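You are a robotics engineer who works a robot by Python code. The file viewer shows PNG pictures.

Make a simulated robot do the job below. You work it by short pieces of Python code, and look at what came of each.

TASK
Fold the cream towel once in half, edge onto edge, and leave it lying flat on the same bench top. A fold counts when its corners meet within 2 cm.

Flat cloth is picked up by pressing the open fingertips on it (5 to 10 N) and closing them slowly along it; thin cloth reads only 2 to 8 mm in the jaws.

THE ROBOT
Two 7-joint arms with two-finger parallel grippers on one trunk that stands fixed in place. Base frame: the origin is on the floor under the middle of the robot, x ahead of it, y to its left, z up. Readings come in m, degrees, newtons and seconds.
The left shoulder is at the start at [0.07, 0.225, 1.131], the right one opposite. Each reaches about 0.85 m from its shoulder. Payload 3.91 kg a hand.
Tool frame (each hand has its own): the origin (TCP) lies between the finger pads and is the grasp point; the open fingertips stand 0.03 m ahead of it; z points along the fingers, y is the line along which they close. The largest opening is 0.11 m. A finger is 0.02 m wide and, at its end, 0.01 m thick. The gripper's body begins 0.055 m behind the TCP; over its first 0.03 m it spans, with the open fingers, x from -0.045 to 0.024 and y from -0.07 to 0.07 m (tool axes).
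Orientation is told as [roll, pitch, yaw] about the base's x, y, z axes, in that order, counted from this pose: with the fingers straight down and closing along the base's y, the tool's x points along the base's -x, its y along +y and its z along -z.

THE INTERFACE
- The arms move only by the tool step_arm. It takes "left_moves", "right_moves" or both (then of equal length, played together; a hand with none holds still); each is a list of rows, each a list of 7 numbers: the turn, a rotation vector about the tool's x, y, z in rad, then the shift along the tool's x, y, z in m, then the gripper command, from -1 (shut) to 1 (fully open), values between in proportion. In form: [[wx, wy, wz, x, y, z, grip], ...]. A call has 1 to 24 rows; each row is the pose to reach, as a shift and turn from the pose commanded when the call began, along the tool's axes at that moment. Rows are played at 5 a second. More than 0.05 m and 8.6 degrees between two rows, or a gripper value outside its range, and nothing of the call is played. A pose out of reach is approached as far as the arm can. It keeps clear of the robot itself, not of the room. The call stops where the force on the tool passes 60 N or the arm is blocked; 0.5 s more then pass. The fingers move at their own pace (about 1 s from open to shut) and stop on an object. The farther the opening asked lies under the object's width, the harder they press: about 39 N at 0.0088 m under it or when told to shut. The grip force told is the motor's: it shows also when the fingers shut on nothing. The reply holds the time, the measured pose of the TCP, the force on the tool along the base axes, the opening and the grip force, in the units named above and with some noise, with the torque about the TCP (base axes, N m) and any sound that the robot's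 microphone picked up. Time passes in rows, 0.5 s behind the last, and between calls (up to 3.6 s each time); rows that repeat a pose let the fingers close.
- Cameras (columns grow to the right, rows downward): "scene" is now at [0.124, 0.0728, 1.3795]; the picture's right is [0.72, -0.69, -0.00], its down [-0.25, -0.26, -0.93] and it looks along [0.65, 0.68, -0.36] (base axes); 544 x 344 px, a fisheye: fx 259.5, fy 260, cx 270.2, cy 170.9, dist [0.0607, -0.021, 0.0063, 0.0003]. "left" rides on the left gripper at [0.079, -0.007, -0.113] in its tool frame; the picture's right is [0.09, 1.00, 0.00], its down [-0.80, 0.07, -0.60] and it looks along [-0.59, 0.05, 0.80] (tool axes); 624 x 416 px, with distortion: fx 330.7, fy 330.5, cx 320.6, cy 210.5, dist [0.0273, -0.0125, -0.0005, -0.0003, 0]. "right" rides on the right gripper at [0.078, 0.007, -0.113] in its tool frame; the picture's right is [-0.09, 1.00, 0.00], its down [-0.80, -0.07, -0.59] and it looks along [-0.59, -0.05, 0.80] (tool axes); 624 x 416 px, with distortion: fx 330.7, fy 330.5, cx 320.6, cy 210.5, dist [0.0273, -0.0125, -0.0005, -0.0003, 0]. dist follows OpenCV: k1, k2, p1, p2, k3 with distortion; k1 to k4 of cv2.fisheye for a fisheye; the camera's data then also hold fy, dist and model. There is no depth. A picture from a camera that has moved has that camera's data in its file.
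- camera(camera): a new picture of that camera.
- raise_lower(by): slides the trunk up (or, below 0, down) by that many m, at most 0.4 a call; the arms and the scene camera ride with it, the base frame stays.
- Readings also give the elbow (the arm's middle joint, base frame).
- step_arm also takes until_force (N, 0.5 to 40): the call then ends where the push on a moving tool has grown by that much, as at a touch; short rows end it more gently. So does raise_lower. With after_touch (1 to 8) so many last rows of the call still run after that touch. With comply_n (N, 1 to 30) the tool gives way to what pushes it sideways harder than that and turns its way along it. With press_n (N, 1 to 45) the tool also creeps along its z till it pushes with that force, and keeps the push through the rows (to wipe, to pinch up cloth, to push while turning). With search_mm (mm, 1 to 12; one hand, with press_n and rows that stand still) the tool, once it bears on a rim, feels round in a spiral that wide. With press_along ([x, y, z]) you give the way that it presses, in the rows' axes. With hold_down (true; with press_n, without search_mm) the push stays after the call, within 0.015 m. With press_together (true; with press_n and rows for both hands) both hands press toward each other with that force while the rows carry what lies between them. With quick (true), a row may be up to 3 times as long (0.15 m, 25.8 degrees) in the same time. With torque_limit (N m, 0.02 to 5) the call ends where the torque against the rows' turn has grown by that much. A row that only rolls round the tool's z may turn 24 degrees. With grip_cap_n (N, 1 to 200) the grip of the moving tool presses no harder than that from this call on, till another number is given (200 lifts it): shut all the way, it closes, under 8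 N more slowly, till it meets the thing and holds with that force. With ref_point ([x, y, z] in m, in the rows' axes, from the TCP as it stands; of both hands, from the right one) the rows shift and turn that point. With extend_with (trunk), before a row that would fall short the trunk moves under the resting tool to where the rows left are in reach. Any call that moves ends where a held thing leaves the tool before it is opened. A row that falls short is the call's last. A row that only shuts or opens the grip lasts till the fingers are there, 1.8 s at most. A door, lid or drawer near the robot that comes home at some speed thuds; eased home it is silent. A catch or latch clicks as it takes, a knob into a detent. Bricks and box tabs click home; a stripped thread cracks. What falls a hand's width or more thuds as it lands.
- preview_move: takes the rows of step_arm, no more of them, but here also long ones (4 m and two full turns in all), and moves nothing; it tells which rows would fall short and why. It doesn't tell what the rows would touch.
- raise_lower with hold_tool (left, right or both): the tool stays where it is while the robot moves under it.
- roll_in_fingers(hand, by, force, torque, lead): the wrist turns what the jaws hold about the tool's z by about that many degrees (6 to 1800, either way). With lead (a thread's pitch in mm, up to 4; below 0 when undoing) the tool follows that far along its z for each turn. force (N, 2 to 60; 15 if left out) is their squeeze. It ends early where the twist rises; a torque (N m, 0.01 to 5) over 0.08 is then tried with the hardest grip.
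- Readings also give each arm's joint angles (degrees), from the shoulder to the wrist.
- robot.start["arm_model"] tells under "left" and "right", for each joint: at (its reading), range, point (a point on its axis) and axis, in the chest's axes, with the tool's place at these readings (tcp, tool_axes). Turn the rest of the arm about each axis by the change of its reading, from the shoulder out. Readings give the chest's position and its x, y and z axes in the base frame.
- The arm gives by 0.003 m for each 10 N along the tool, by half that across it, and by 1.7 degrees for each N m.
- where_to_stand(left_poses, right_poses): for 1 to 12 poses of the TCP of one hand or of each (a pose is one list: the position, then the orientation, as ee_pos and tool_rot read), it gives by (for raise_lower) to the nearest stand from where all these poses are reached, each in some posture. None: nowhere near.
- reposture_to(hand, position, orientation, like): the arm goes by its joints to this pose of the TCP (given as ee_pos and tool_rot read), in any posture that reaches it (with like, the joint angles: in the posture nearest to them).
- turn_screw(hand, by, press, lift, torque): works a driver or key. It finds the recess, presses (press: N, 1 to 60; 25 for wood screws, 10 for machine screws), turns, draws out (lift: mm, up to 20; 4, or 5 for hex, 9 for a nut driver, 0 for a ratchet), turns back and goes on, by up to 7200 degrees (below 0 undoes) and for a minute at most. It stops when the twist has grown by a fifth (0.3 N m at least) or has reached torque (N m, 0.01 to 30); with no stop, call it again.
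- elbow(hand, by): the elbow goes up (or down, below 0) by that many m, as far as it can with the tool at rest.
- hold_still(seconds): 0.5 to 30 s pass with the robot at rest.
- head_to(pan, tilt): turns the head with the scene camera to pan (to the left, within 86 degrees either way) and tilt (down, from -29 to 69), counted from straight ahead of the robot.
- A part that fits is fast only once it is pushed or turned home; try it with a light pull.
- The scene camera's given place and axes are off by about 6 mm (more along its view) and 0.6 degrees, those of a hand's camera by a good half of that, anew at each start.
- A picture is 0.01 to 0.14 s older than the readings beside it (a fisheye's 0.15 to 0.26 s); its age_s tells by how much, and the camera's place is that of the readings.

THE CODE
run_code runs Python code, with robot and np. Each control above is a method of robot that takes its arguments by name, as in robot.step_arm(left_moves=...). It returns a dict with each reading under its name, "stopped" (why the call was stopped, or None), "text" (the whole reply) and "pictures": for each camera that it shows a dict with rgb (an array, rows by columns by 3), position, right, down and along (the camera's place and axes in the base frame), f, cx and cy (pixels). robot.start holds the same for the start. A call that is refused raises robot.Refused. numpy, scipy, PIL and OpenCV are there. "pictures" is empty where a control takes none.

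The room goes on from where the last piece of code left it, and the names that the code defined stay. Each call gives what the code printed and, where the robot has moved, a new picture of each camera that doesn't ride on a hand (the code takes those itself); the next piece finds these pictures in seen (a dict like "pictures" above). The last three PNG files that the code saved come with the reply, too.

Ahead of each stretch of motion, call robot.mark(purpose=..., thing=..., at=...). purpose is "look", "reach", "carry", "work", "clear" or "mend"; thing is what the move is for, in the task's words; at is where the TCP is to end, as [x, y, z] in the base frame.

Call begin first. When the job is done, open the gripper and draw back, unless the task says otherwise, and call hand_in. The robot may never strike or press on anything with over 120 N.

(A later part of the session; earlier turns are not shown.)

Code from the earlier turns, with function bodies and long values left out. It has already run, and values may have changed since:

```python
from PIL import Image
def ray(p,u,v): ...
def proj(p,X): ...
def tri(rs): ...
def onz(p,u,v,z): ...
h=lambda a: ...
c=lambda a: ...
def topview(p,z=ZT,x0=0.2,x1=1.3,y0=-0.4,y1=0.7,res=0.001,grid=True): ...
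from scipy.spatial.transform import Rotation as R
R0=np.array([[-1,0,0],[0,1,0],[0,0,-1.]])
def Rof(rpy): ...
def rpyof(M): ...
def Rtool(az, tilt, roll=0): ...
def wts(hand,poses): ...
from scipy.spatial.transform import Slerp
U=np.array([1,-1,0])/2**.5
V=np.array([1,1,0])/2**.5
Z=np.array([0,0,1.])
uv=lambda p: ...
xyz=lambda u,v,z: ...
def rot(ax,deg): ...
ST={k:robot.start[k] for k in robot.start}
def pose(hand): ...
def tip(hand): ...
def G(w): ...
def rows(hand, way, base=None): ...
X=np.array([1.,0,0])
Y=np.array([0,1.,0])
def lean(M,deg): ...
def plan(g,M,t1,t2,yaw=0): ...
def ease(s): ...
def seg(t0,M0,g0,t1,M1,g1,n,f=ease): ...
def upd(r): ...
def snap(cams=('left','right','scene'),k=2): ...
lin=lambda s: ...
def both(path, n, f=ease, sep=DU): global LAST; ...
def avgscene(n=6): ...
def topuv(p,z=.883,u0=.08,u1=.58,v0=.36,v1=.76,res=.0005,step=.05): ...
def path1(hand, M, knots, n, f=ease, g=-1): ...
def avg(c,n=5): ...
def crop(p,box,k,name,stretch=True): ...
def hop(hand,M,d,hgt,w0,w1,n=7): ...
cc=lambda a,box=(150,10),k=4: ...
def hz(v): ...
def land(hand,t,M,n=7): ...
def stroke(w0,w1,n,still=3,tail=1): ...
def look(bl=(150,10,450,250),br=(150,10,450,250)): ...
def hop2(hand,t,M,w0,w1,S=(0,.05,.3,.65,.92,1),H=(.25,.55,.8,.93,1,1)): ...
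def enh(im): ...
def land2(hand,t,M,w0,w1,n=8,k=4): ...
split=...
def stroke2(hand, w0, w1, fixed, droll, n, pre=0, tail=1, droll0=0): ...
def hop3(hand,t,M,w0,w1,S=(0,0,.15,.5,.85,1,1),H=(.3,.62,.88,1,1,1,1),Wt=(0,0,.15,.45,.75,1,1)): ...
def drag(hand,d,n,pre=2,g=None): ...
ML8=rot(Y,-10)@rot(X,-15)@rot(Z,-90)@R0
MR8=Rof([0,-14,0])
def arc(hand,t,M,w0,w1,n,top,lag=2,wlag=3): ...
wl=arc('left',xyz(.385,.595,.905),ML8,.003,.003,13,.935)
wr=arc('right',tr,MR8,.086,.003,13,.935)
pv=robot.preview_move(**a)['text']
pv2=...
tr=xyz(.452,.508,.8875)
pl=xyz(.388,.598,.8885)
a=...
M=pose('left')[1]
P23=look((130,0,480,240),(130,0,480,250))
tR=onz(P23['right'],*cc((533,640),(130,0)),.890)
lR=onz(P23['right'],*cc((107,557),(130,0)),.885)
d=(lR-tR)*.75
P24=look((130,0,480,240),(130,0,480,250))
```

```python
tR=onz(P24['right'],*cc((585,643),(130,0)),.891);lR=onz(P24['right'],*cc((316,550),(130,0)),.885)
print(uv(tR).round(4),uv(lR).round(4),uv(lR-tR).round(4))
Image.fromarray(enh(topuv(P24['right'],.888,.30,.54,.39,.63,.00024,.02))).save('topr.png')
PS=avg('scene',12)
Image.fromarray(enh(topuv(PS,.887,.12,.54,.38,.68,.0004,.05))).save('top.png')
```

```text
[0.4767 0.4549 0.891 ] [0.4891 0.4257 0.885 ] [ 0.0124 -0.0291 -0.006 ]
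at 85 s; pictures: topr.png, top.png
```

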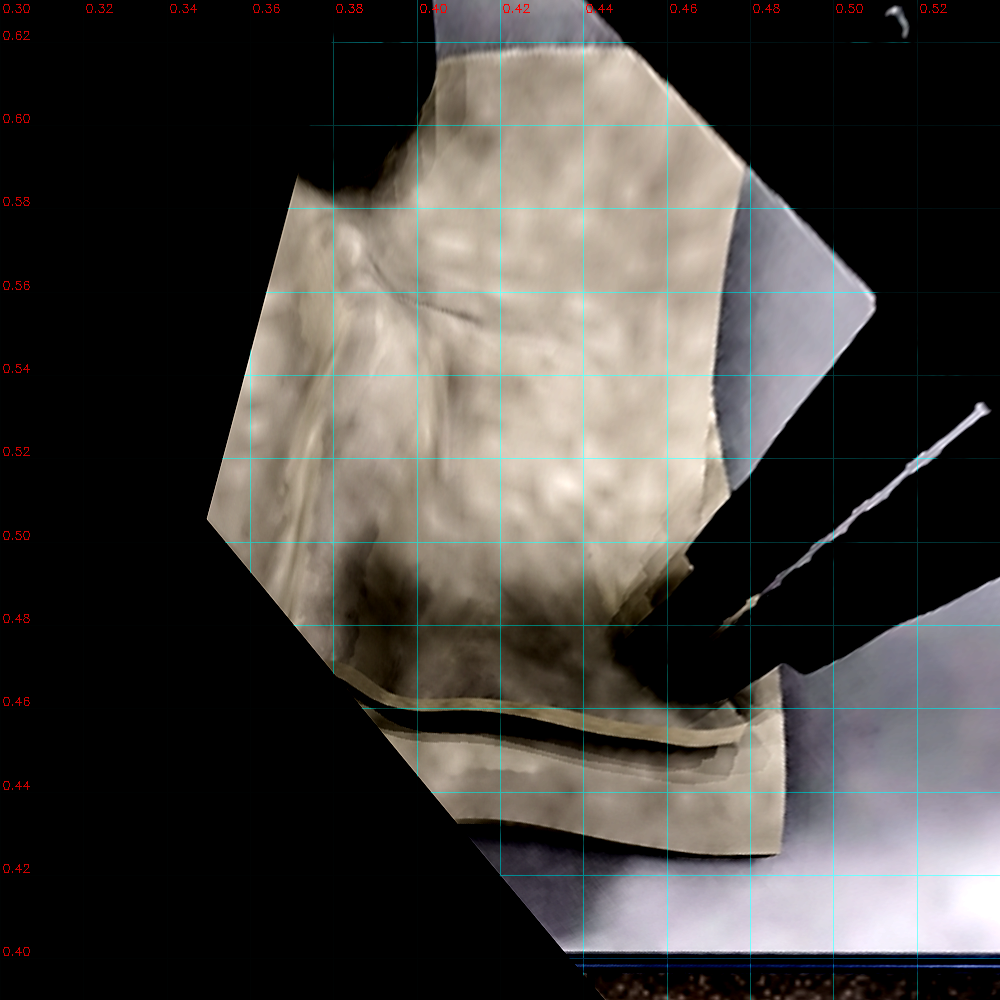

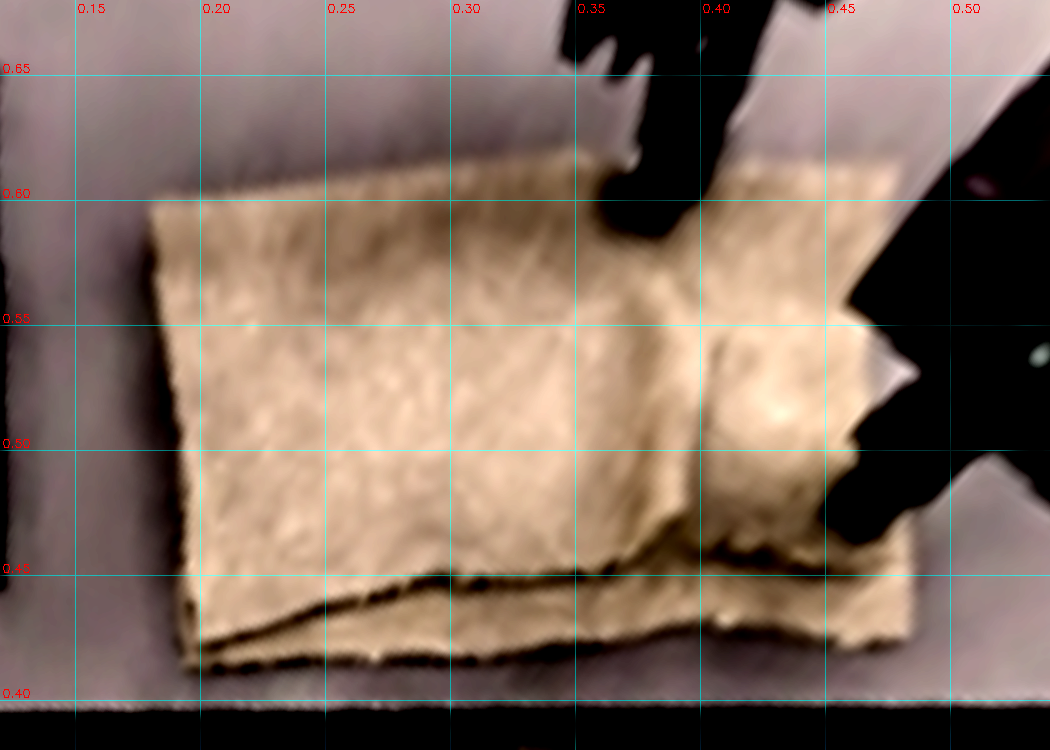

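```python
d=xyz(.019,-.027,0)
robot.mark(purpose='mend',thing='slide the right top corner of the cream towel onto the lower corner',at=[float(x) for x in np.array(ST['right_ee_pos'])+d])
r=upd(robot.step_arm(right_moves=drag('right',d,5,pre=0),press_n=1.3))
P25=look((130,0,480,240),(130,0,480,250))
```

```text
t 86.1 stopped None
left tip [0.6982 0.1479 0.8886] uv [0.3891 0.5983] rot [10.5, -14.8, -92.7] F [0.7, 0.6, 8.0] open 0.0027 gf 0.0 q [106.5, 16.6, -124.8, 50.3, -55.9, 36.9, 42.9]
right tip [ 0.6614 -0.0275  0.8895] uv [0.4871 0.4482] rot [-0.1, -14.0, 0.1] F [0.8, 1.0, -0.4] open 0.0025 gf 0.2 q [109.8, -1.2, -124.1, 55.6, -63.8, 23.3, 150.5]
at 86 s; pictures: scene, left.png, right.png, scene.png
```

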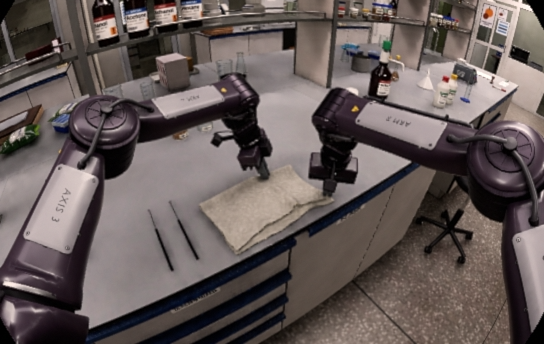

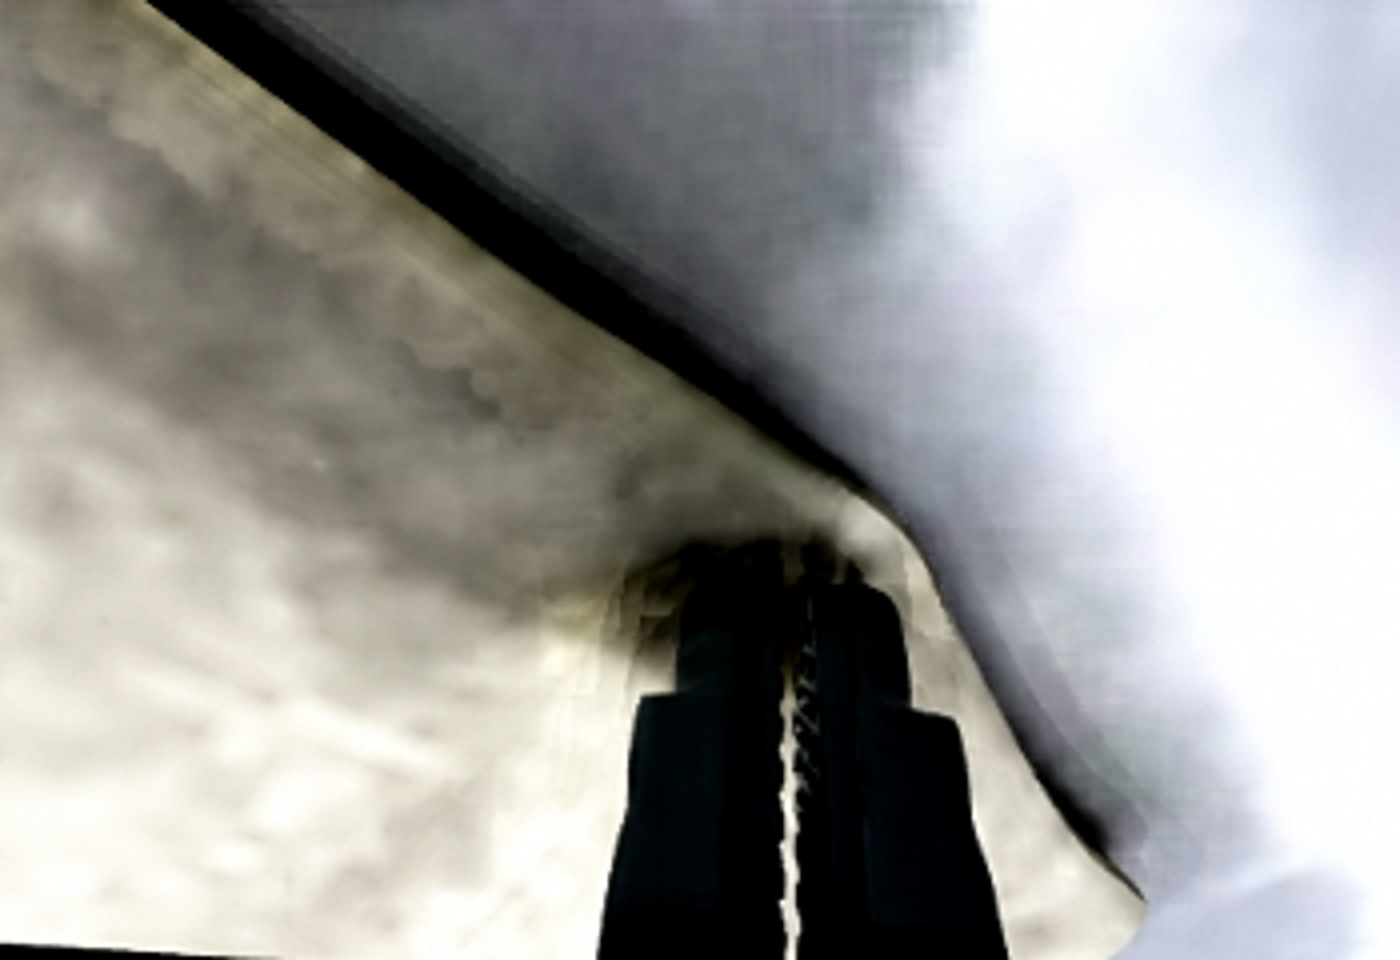

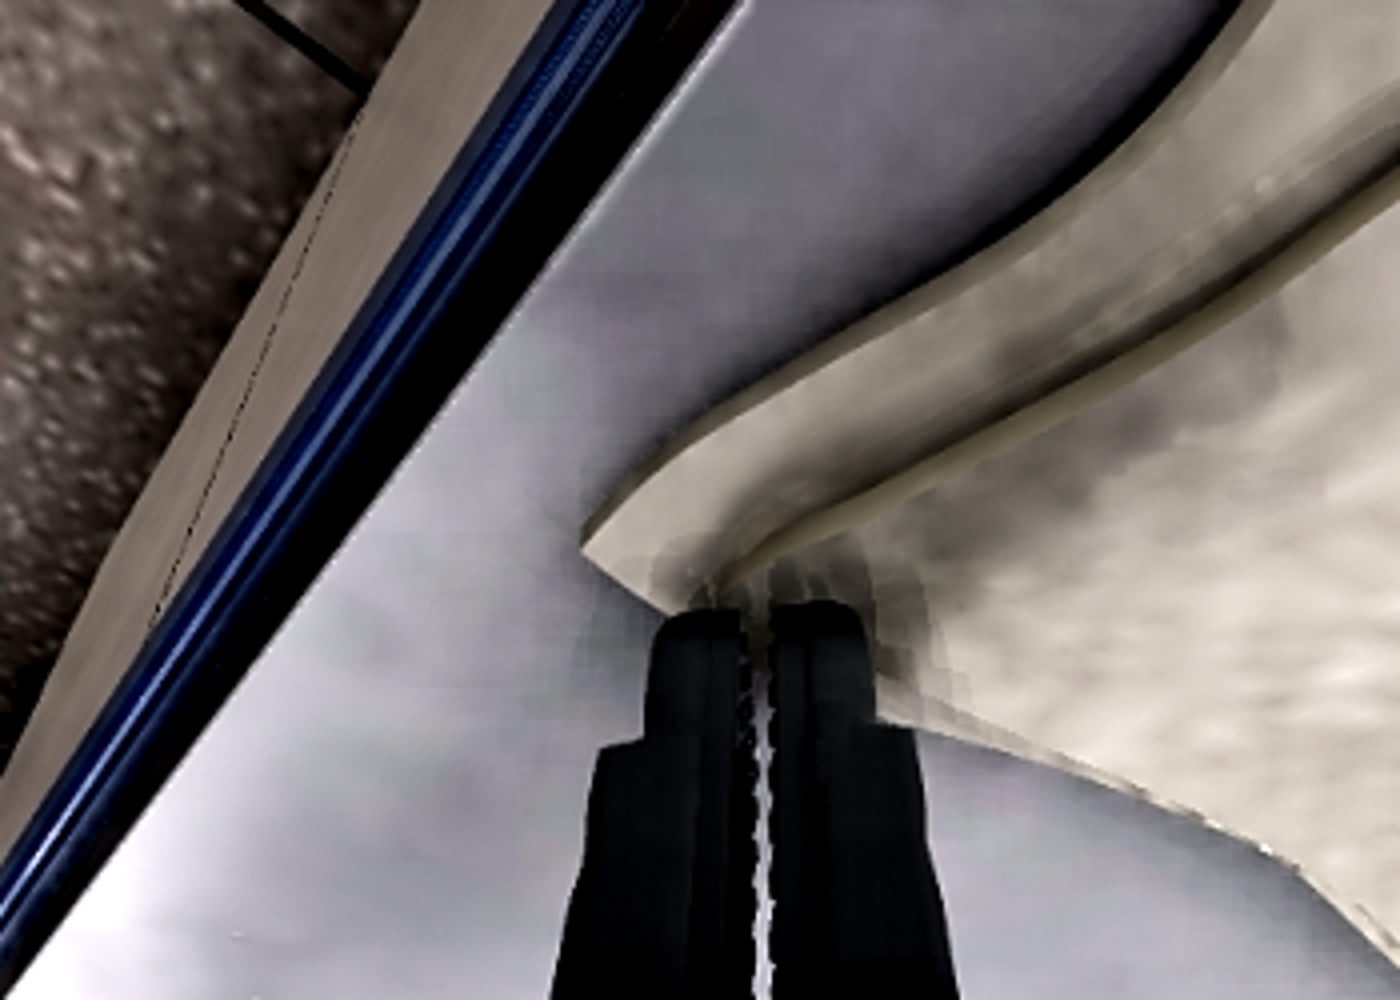

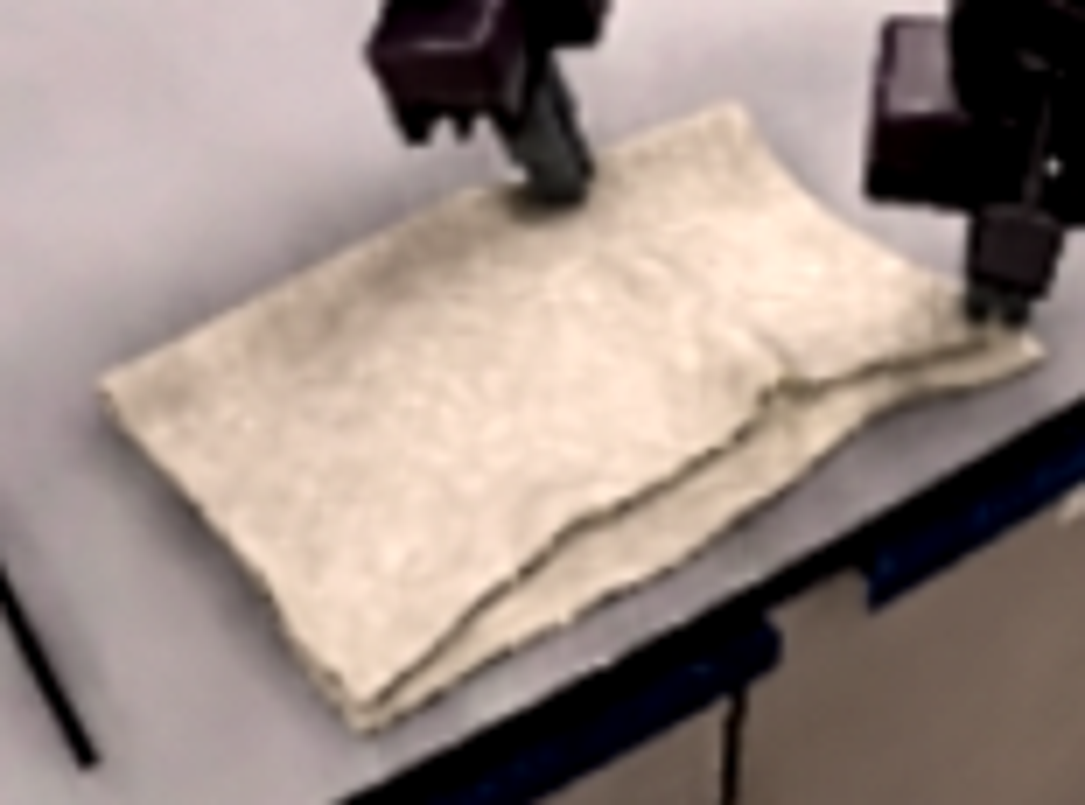

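```python
ML9=Rof([0,-5,-84]);MR9=Rof([0,-14,0])
wl=arc('left',xyz(.235,.455,.945),ML9,.003,.05,12,.945)
wr=arc('right',xyz(.48,.465,.945),MR9,.003,.05,12,.945)
a=dict(left_moves=rows('left',wl),right_moves=rows('right',wr))
pv=robot.preview_move(**a)['text'];print(pv)
if pv.startswith('every row'):
    robot.mark(purpose='clear',thing='cream towel',at=[float(x) for x in wl[-1][0]-.03*ML9[:,2]])
    r=upd(robot.step_arm(**a))
    P26=look((150,0,450,200),(200,0,500,200))
```

```text
every row is in reach
t 89.5 stopped None
left tip [0.4862 0.1559 0.9404] uv [0.2335 0.454 ] rot [0.0, -4.8, -84.2] F [0.4, 0.8, 0.0] open 0.0498 gf 0.1 q [125.9, 36.9, -118.5, 103.6, -72.9, 27.5, 70.5]
right tip [ 0.6702 -0.0085  0.9436] uv [0.4799 0.4679] rot [0.0, -13.9, -0.3] F [-0.5, 0.4, -0.3] open 0.0506 gf 0.1 q [111.8, -6.9, -121.6, 44.2, -71.7, 28.3, 144.0]
at 90 s; pictures: scene, left.png, right.png, scene.png
```

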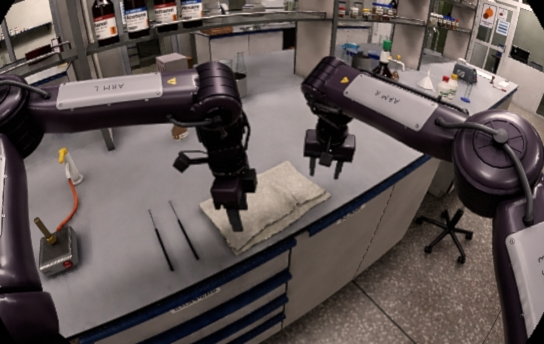

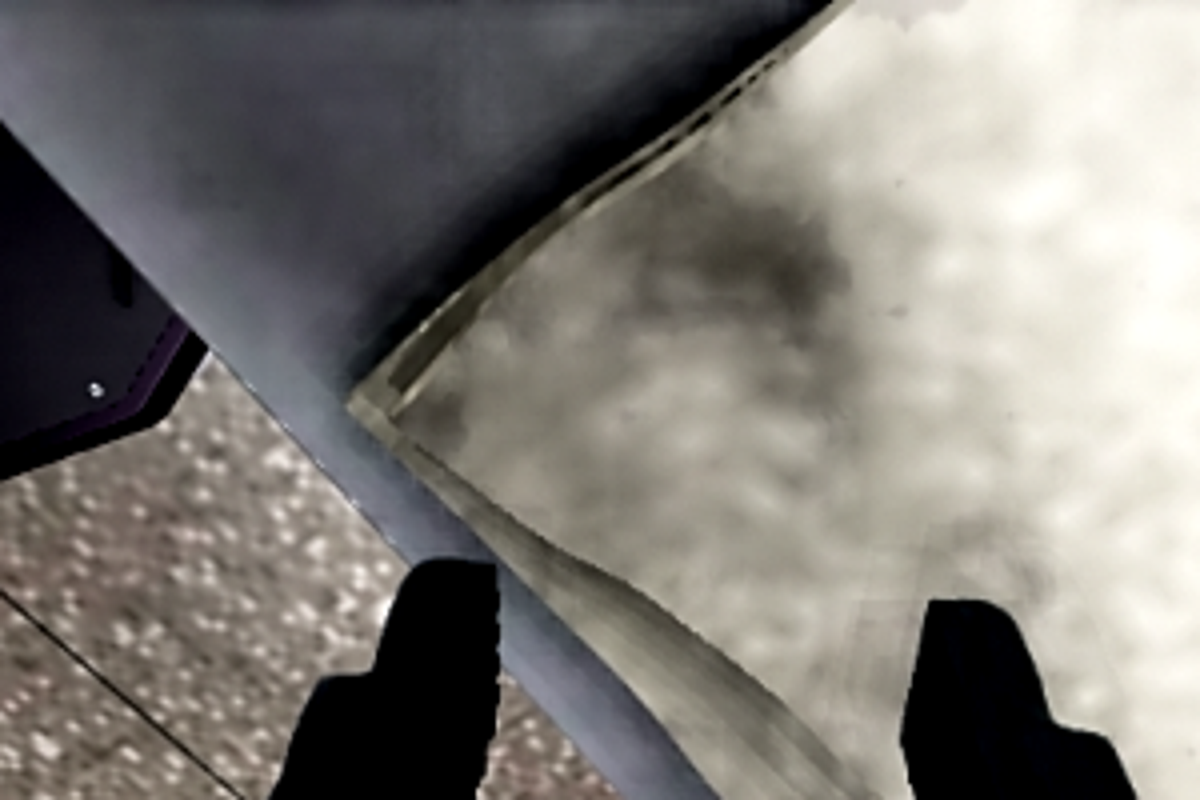

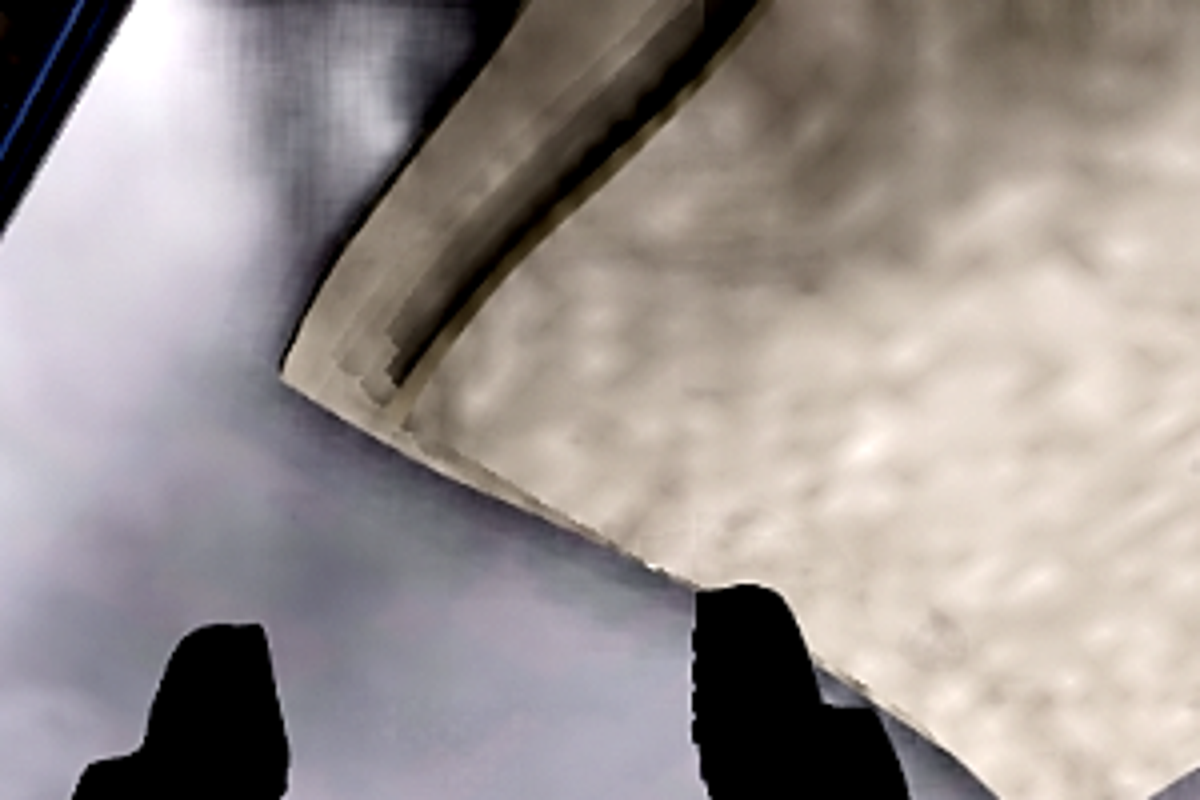

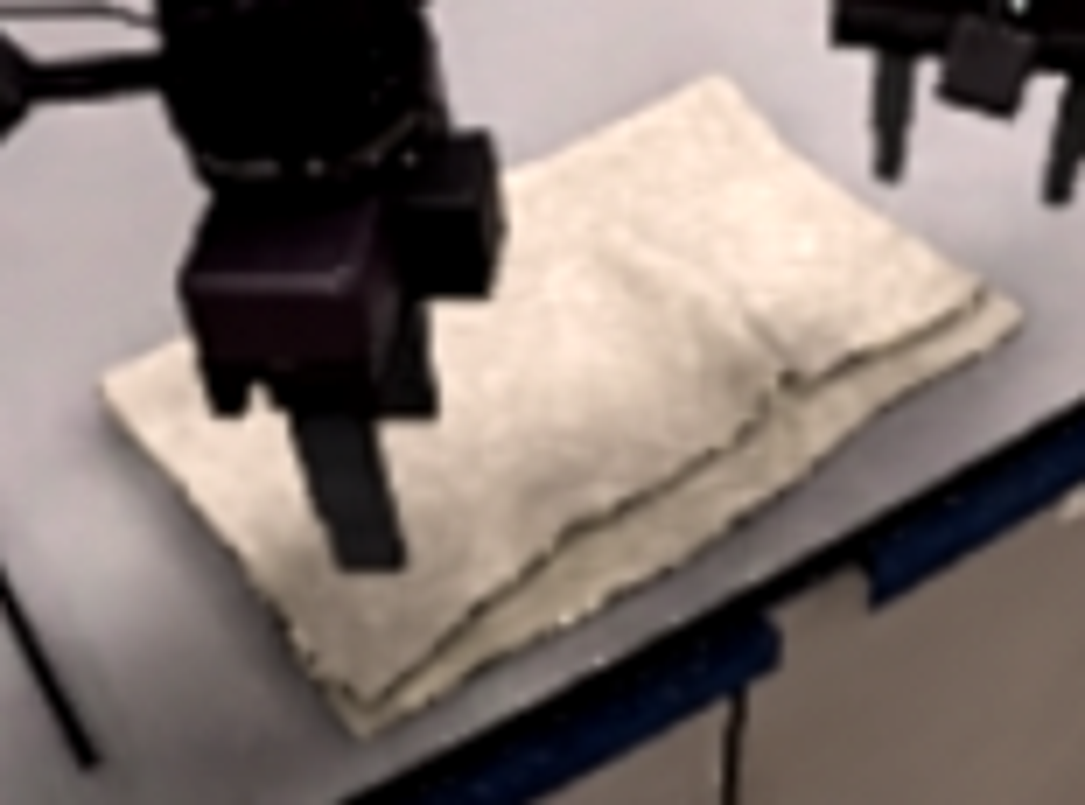

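```python
lL=onz(P26['left'],*cc((346,407),(150,0)),.885);lR=onz(P26['right'],*cc((279,378),(200,0)),.885)
for z in(.888,.890,.893):
    tL=onz(P26['left'],*cc((390,422),(150,0)),z);tR=onz(P26['right'],*cc((399,430),(200,0)),z)
    print(z,'L',uv(tL).round(4),uv(lL-tL).round(4),np.linalg.norm(lL-tL).round(4),'R',uv(tR).round(4),uv(lR-tR).round(4),np.linalg.norm(lR-tR).round(4))
print(uv(lL),uv(lR))
Image.fromarray(enh(topuv(P26['right'],.888,.30,.54,.39,.65,.00026,.02))).save('topr.png')
Image.fromarray(enh(topuv(P26['left'],.888,.16,.42,.39,.63,.00026,.02))).save('topl.png')
PS=avg('scene',12)
Image.fromarray(enh(topuv(PS,.887,.12,.54,.38,.68,.0004,.05))).save('top.png')
```

```text
0.888 L [0.2013 0.4233 0.888 ] [-0.0047 -0.0052 -0.003 ] 0.0076 R [0.4899 0.4589 0.888 ] [ 0.0058 -0.0178 -0.003 ] 0.0189
0.89 L [0.2009 0.4242 0.89  ] [-0.0042 -0.0061 -0.005 ] 0.0089 R [0.4888 0.4582 0.89  ] [ 0.0069 -0.017  -0.005 ] 0.019
0.893 L [0.2002 0.4255 0.893 ] [-0.0035 -0.0074 -0.008 ] 0.0115 R [0.4872 0.457  0.893 ] [ 0.0085 -0.0159 -0.008 ] 0.0197
[0.19667016 0.41809022 0.885     ] [0.49568598 0.44111607 0.885     ]
at 90 s; pictures: topr.png, topl.png, top.png
```

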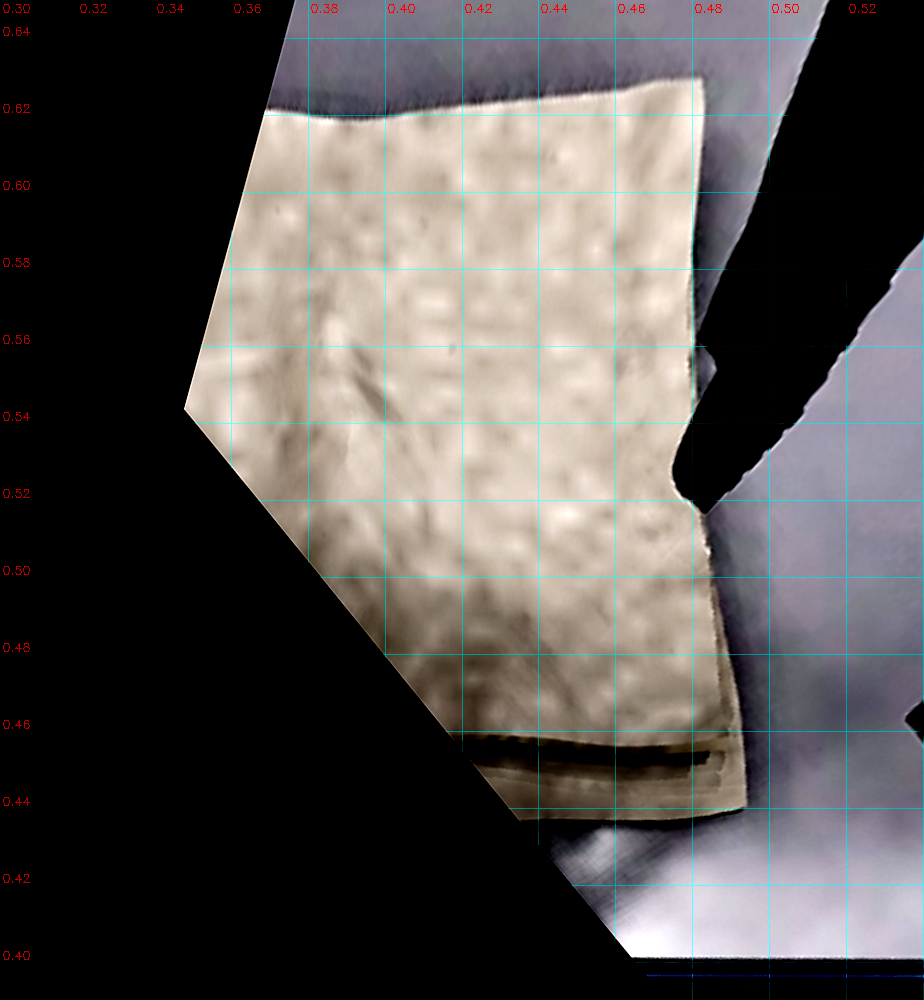

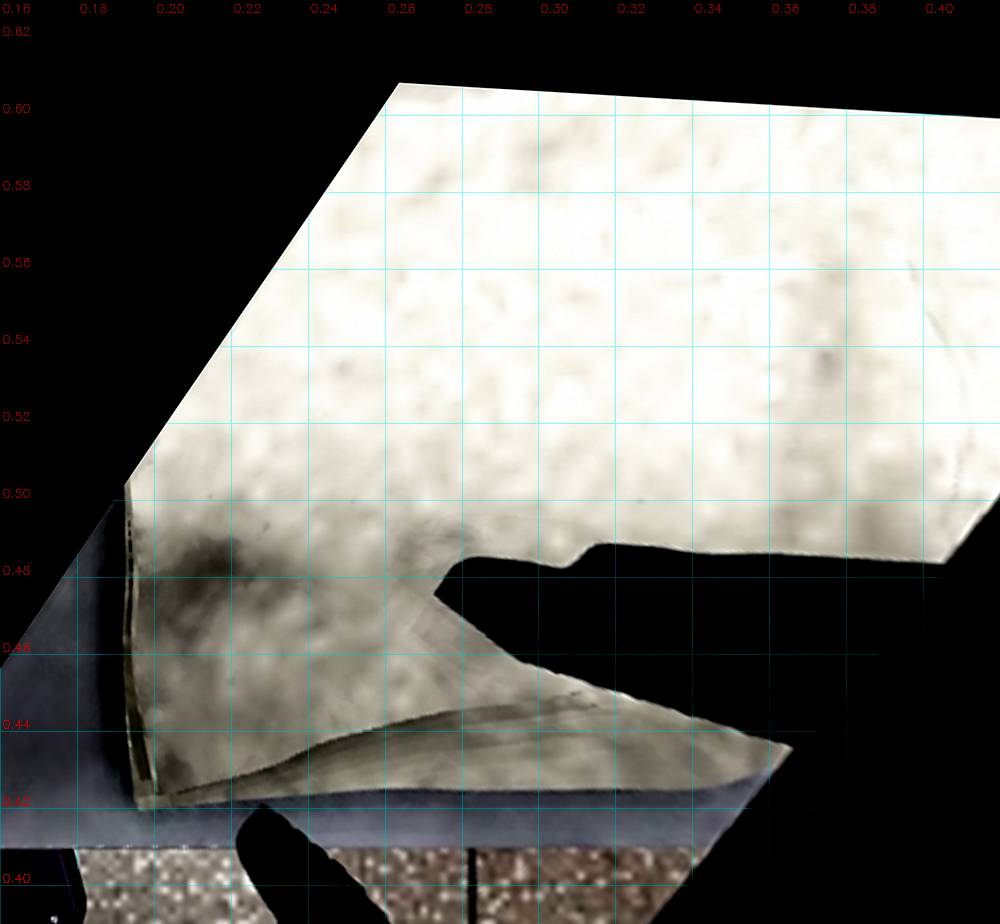

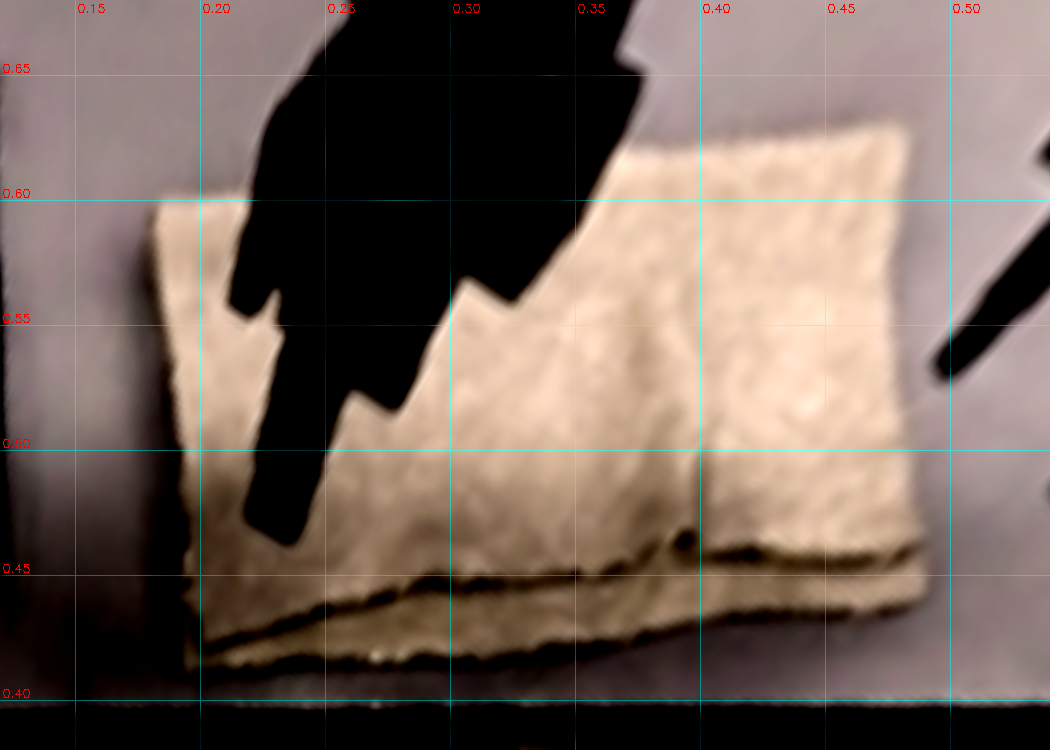

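```python
MLa=rot(V,-25)@Rof([0,0,-45]);print(MLa[:,2]@U,MLa[:,2]@V)
for yaw in(35,30,25,20):
    MRa=Rof([0,-8,yaw]);WR=.046
    tr=xyz(.392,.472,.915);pl=xyz(.278,.424,.905)
    wl=seg(tip('left'),pose('left')[1],G(.05),pl,MLa,G(.003),11)
    wr=seg(tip('right'),pose('right')[1],G(WR),tr,MRa,G(WR),11)
    pv=robot.preview_move(left_moves=rows('left',wl+[(xyz(.278,.424,.886),MLa,-1)]*3),right_moves=rows('right',wr+[(xyz(.392,.472,.887),MRa,0),(xyz(.392,.46,.91),MRa,0),(xyz(.395,.45,.887),MRa,0)]))['text'];print(yaw,pv)
    if pv.startswith('every row'): break
```

```text
0.4226182617406994 -9.469537376107712e-18
35 every row is in reach
at 90 s; pictures: scene
```

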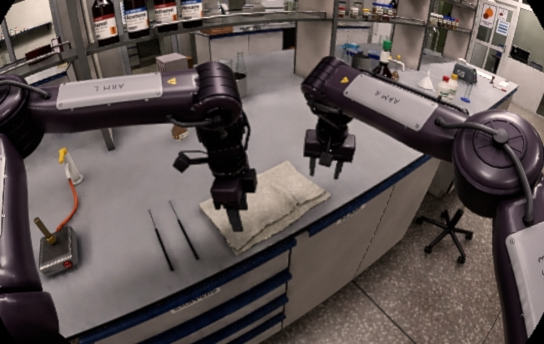

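```python
robot.mark(purpose='mend',thing='ridge in the top layer of the cream towel',at=[float(x) for x in tr-.03*MRa[:,2]])
r=upd(robot.step_arm(left_moves=rows('left',wl),right_moves=rows('right',wr)))
P27=look((150,0,480,240),(150,0,480,240))
Image.fromarray(enh(topuv(P27['right'],.888,.30,.52,.40,.60,.00022,.02))).save('topr.png')
```

```text
t 92.6 stopped None
left tip [0.4986 0.1044 0.9046] uv [0.2788 0.4264] rot [-0.2, -24.9, -44.5] F [0.1, 0.2, 0.4] open 0.0019 gf 0.0 q [114.4, 48.4, -111.5, 117.7, -57.0, 2.4, 115.7]
right tip [0.6107 0.0543 0.916 ] uv [0.3935 0.4702] rot [-0.1, -8.1, 34.8] F [0.8, 0.1, 0.1] open 0.0456 gf 0.1 q [113.0, -8.8, -122.3, 53.7, -65.2, 34.7, 122.2]
at 93 s; pictures: scene, right.png, scene.png, topr.png
```

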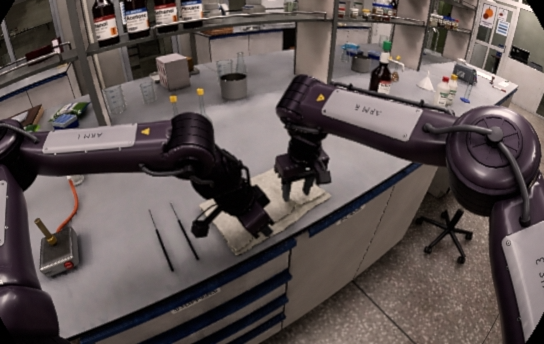

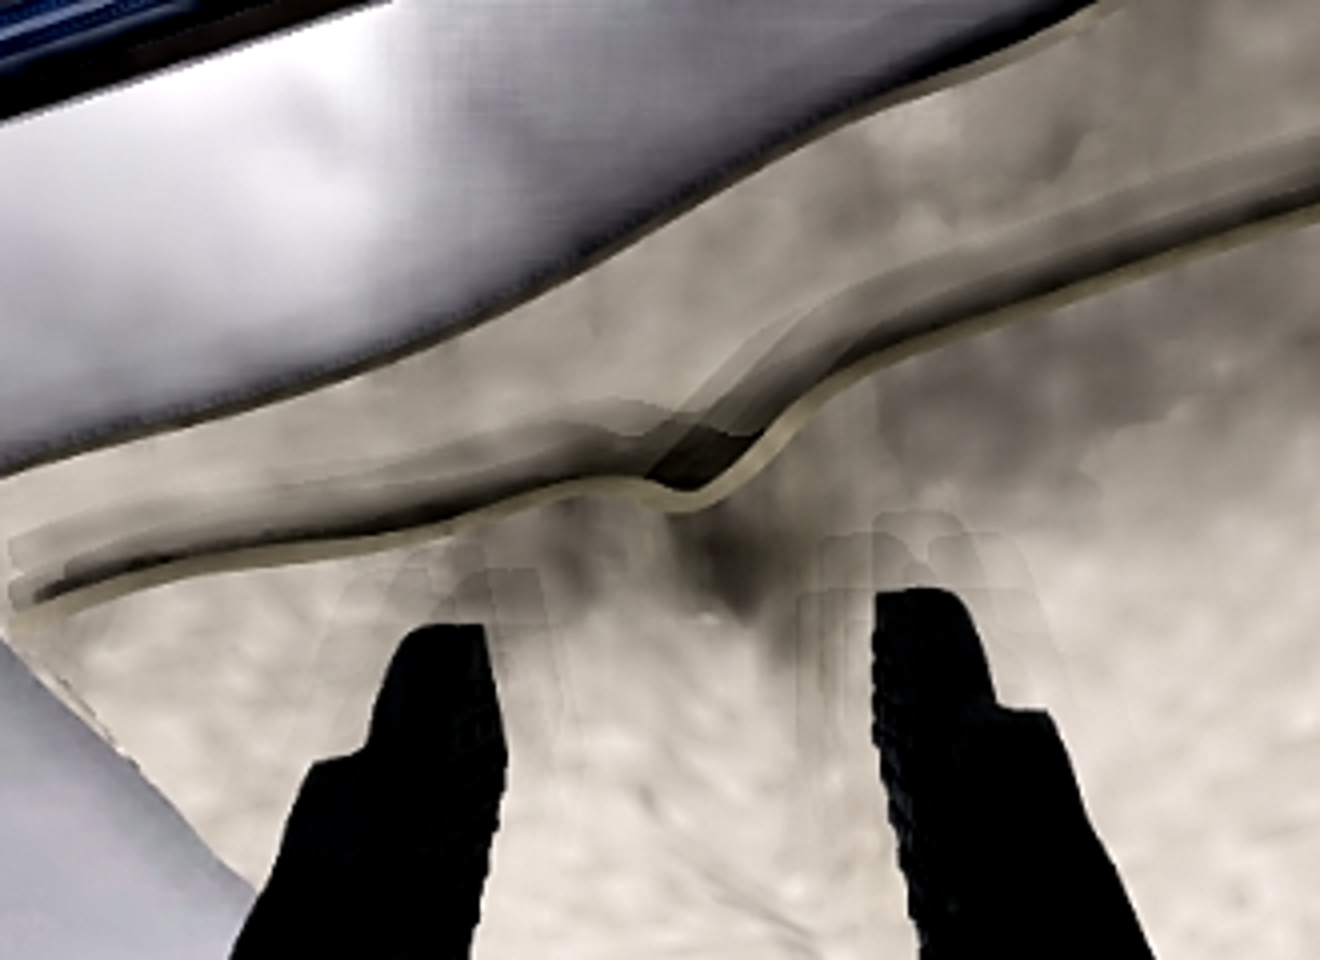

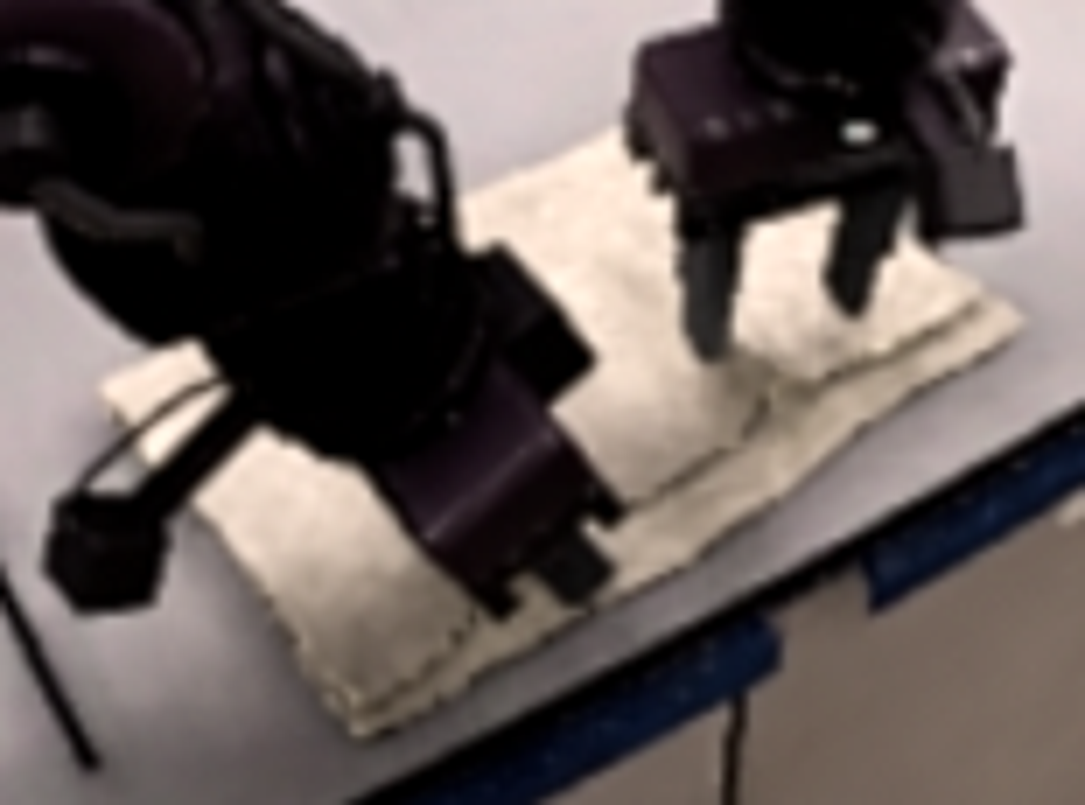

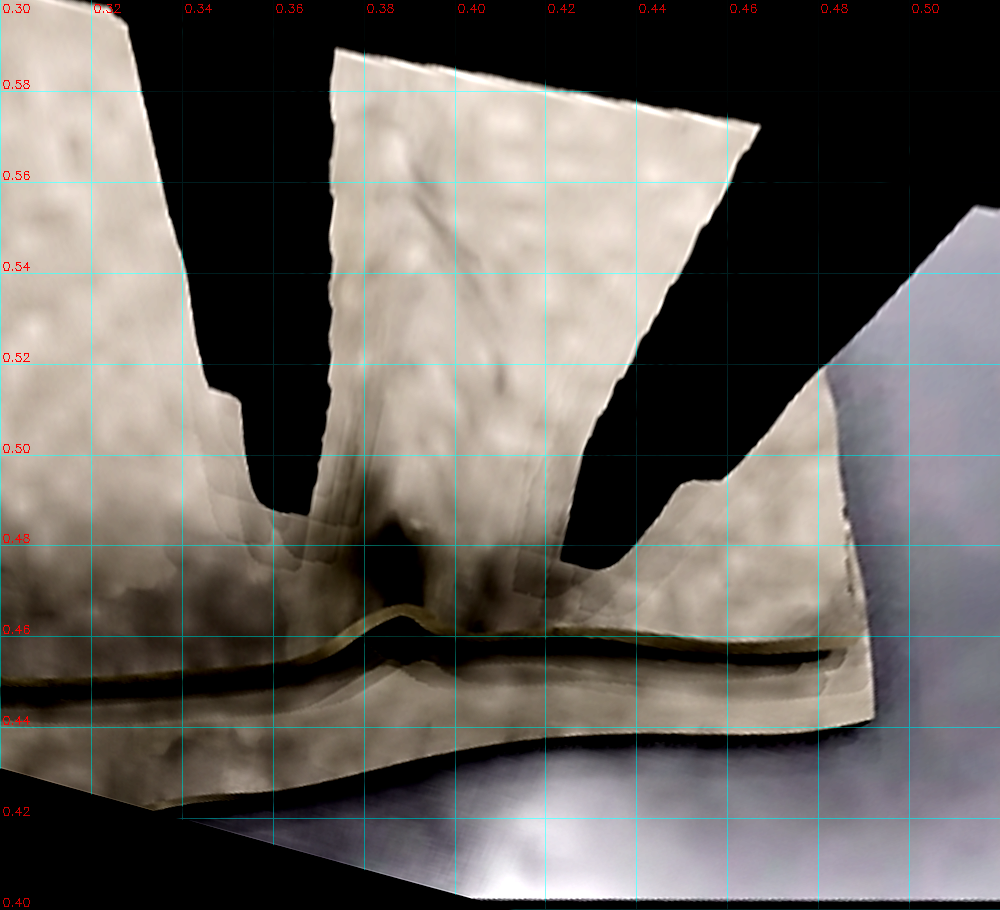

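```python
MRb=Rof([0,-6,38])
tr=xyz(.388,.469,.8925);pl=xyz(.278,.4245,.8865)
a=dict(left_moves=rows('left',land2('left',pl,MLa,.003,.003,n=6,k=3)),right_moves=rows('right',land2('right',tr,MRb,WR,WR,n=6,k=3)))
robot.mark(purpose='mend',thing='hold the lower layer and straddle the ridge of the cream towel',at=[float(x) for x in tr-.03*MRb[:,2]])
r=upd(robot.step_arm(until_force=3,**a))
M=pose('left')[1]
r=upd(robot.step_arm(left_moves=[[0,0,0,0,0,0,G(.003)]]*4,press_n=6,press_along=[float(x) for x in M.T@(-Z)],hold_down=True))
t0=tip('right');M=pose('right')[1]
r=upd(robot.step_arm(right_moves=rows('right',[(t0-Z*.0015*i,M,G(WR)) for i in range(1,7)]),until_force=2))
split('right')
P28=look((150,0,480,240),(150,0,480,240))
```

```text
t 94.6 stopped stopped in row 6 (left hand): the force on the tool changed by as much as was asked; the commanded pose now lies on the row's line, as far along as the tool got
left tip [0.4967 0.1025 0.8879] uv [0.2788 0.4237] rot [0.2, -25.3, -45.3] F [-0.1, -0.7, 2.1] open 0.0019 gf 0.0 q [114.2, 47.9, -114.3, 118.2, -54.1, 0.5, 115.2]
right tip [0.6058 0.0572 0.8938] uv [0.3879 0.4688] rot [0.0, -6.1, 38.4] F [-0.9, -0.3, -0.1] open 0.0456 gf 0.0 q [110.9, -11.0, -124.4, 51.3, -64.9, 36.8, 118.4]
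t 95.6 stopped None
left tip [0.4972 0.1014 0.8859] uv [0.2799 0.4233] rot [0.2, -25.5, -45.4] F [-0.8, 1.7, 6.3] open 0.0019 gf 0.1 q [113.9, 47.9, -114.3, 118.2, -54.0, 0.2, 115.1]
right tip [0.6056 0.0572 0.894 ] uv [0.3878 0.4687] rot [0.0, -6.1, 38.4] F [-0.3, 1.2, -0.5] open 0.0456 gf 0.0 q [110.8, -11.0, -124.5, 51.2, -64.8, 36.8, 118.4]
t 97.3 stopped stopped in row 6 (right hand): the force on the tool changed by as much as was asked; the commanded pose now lies on the row's line, as far along as the tool got
left tip [0.4973 0.1014 0.8859] uv [0.2799 0.4234] rot [0.2, -25.4, -45.4] F [-0.2, 1.0, 5.9] open 0.0019 gf 0.1 q [113.9, 47.9, -114.3, 118.2, -54.0, 0.2, 115.1]
right tip [0.6045 0.057  0.8889] uv [0.3872 0.4677] rot [0.0, -6.1, 38.4] F [-0.3, -0.1, 1.6] open 0.0456 gf 0.0 q [110.2, -11.2, -124.5, 50.9, -64.7, 36.3, 118.4]
right F [ 0.13  0.11 -1.62] T [-0.018  0.002 -0.038] N inner 1.09 N outer 0.53
at 97 s; pictures: scene, left.png, right.png, scene.png
```

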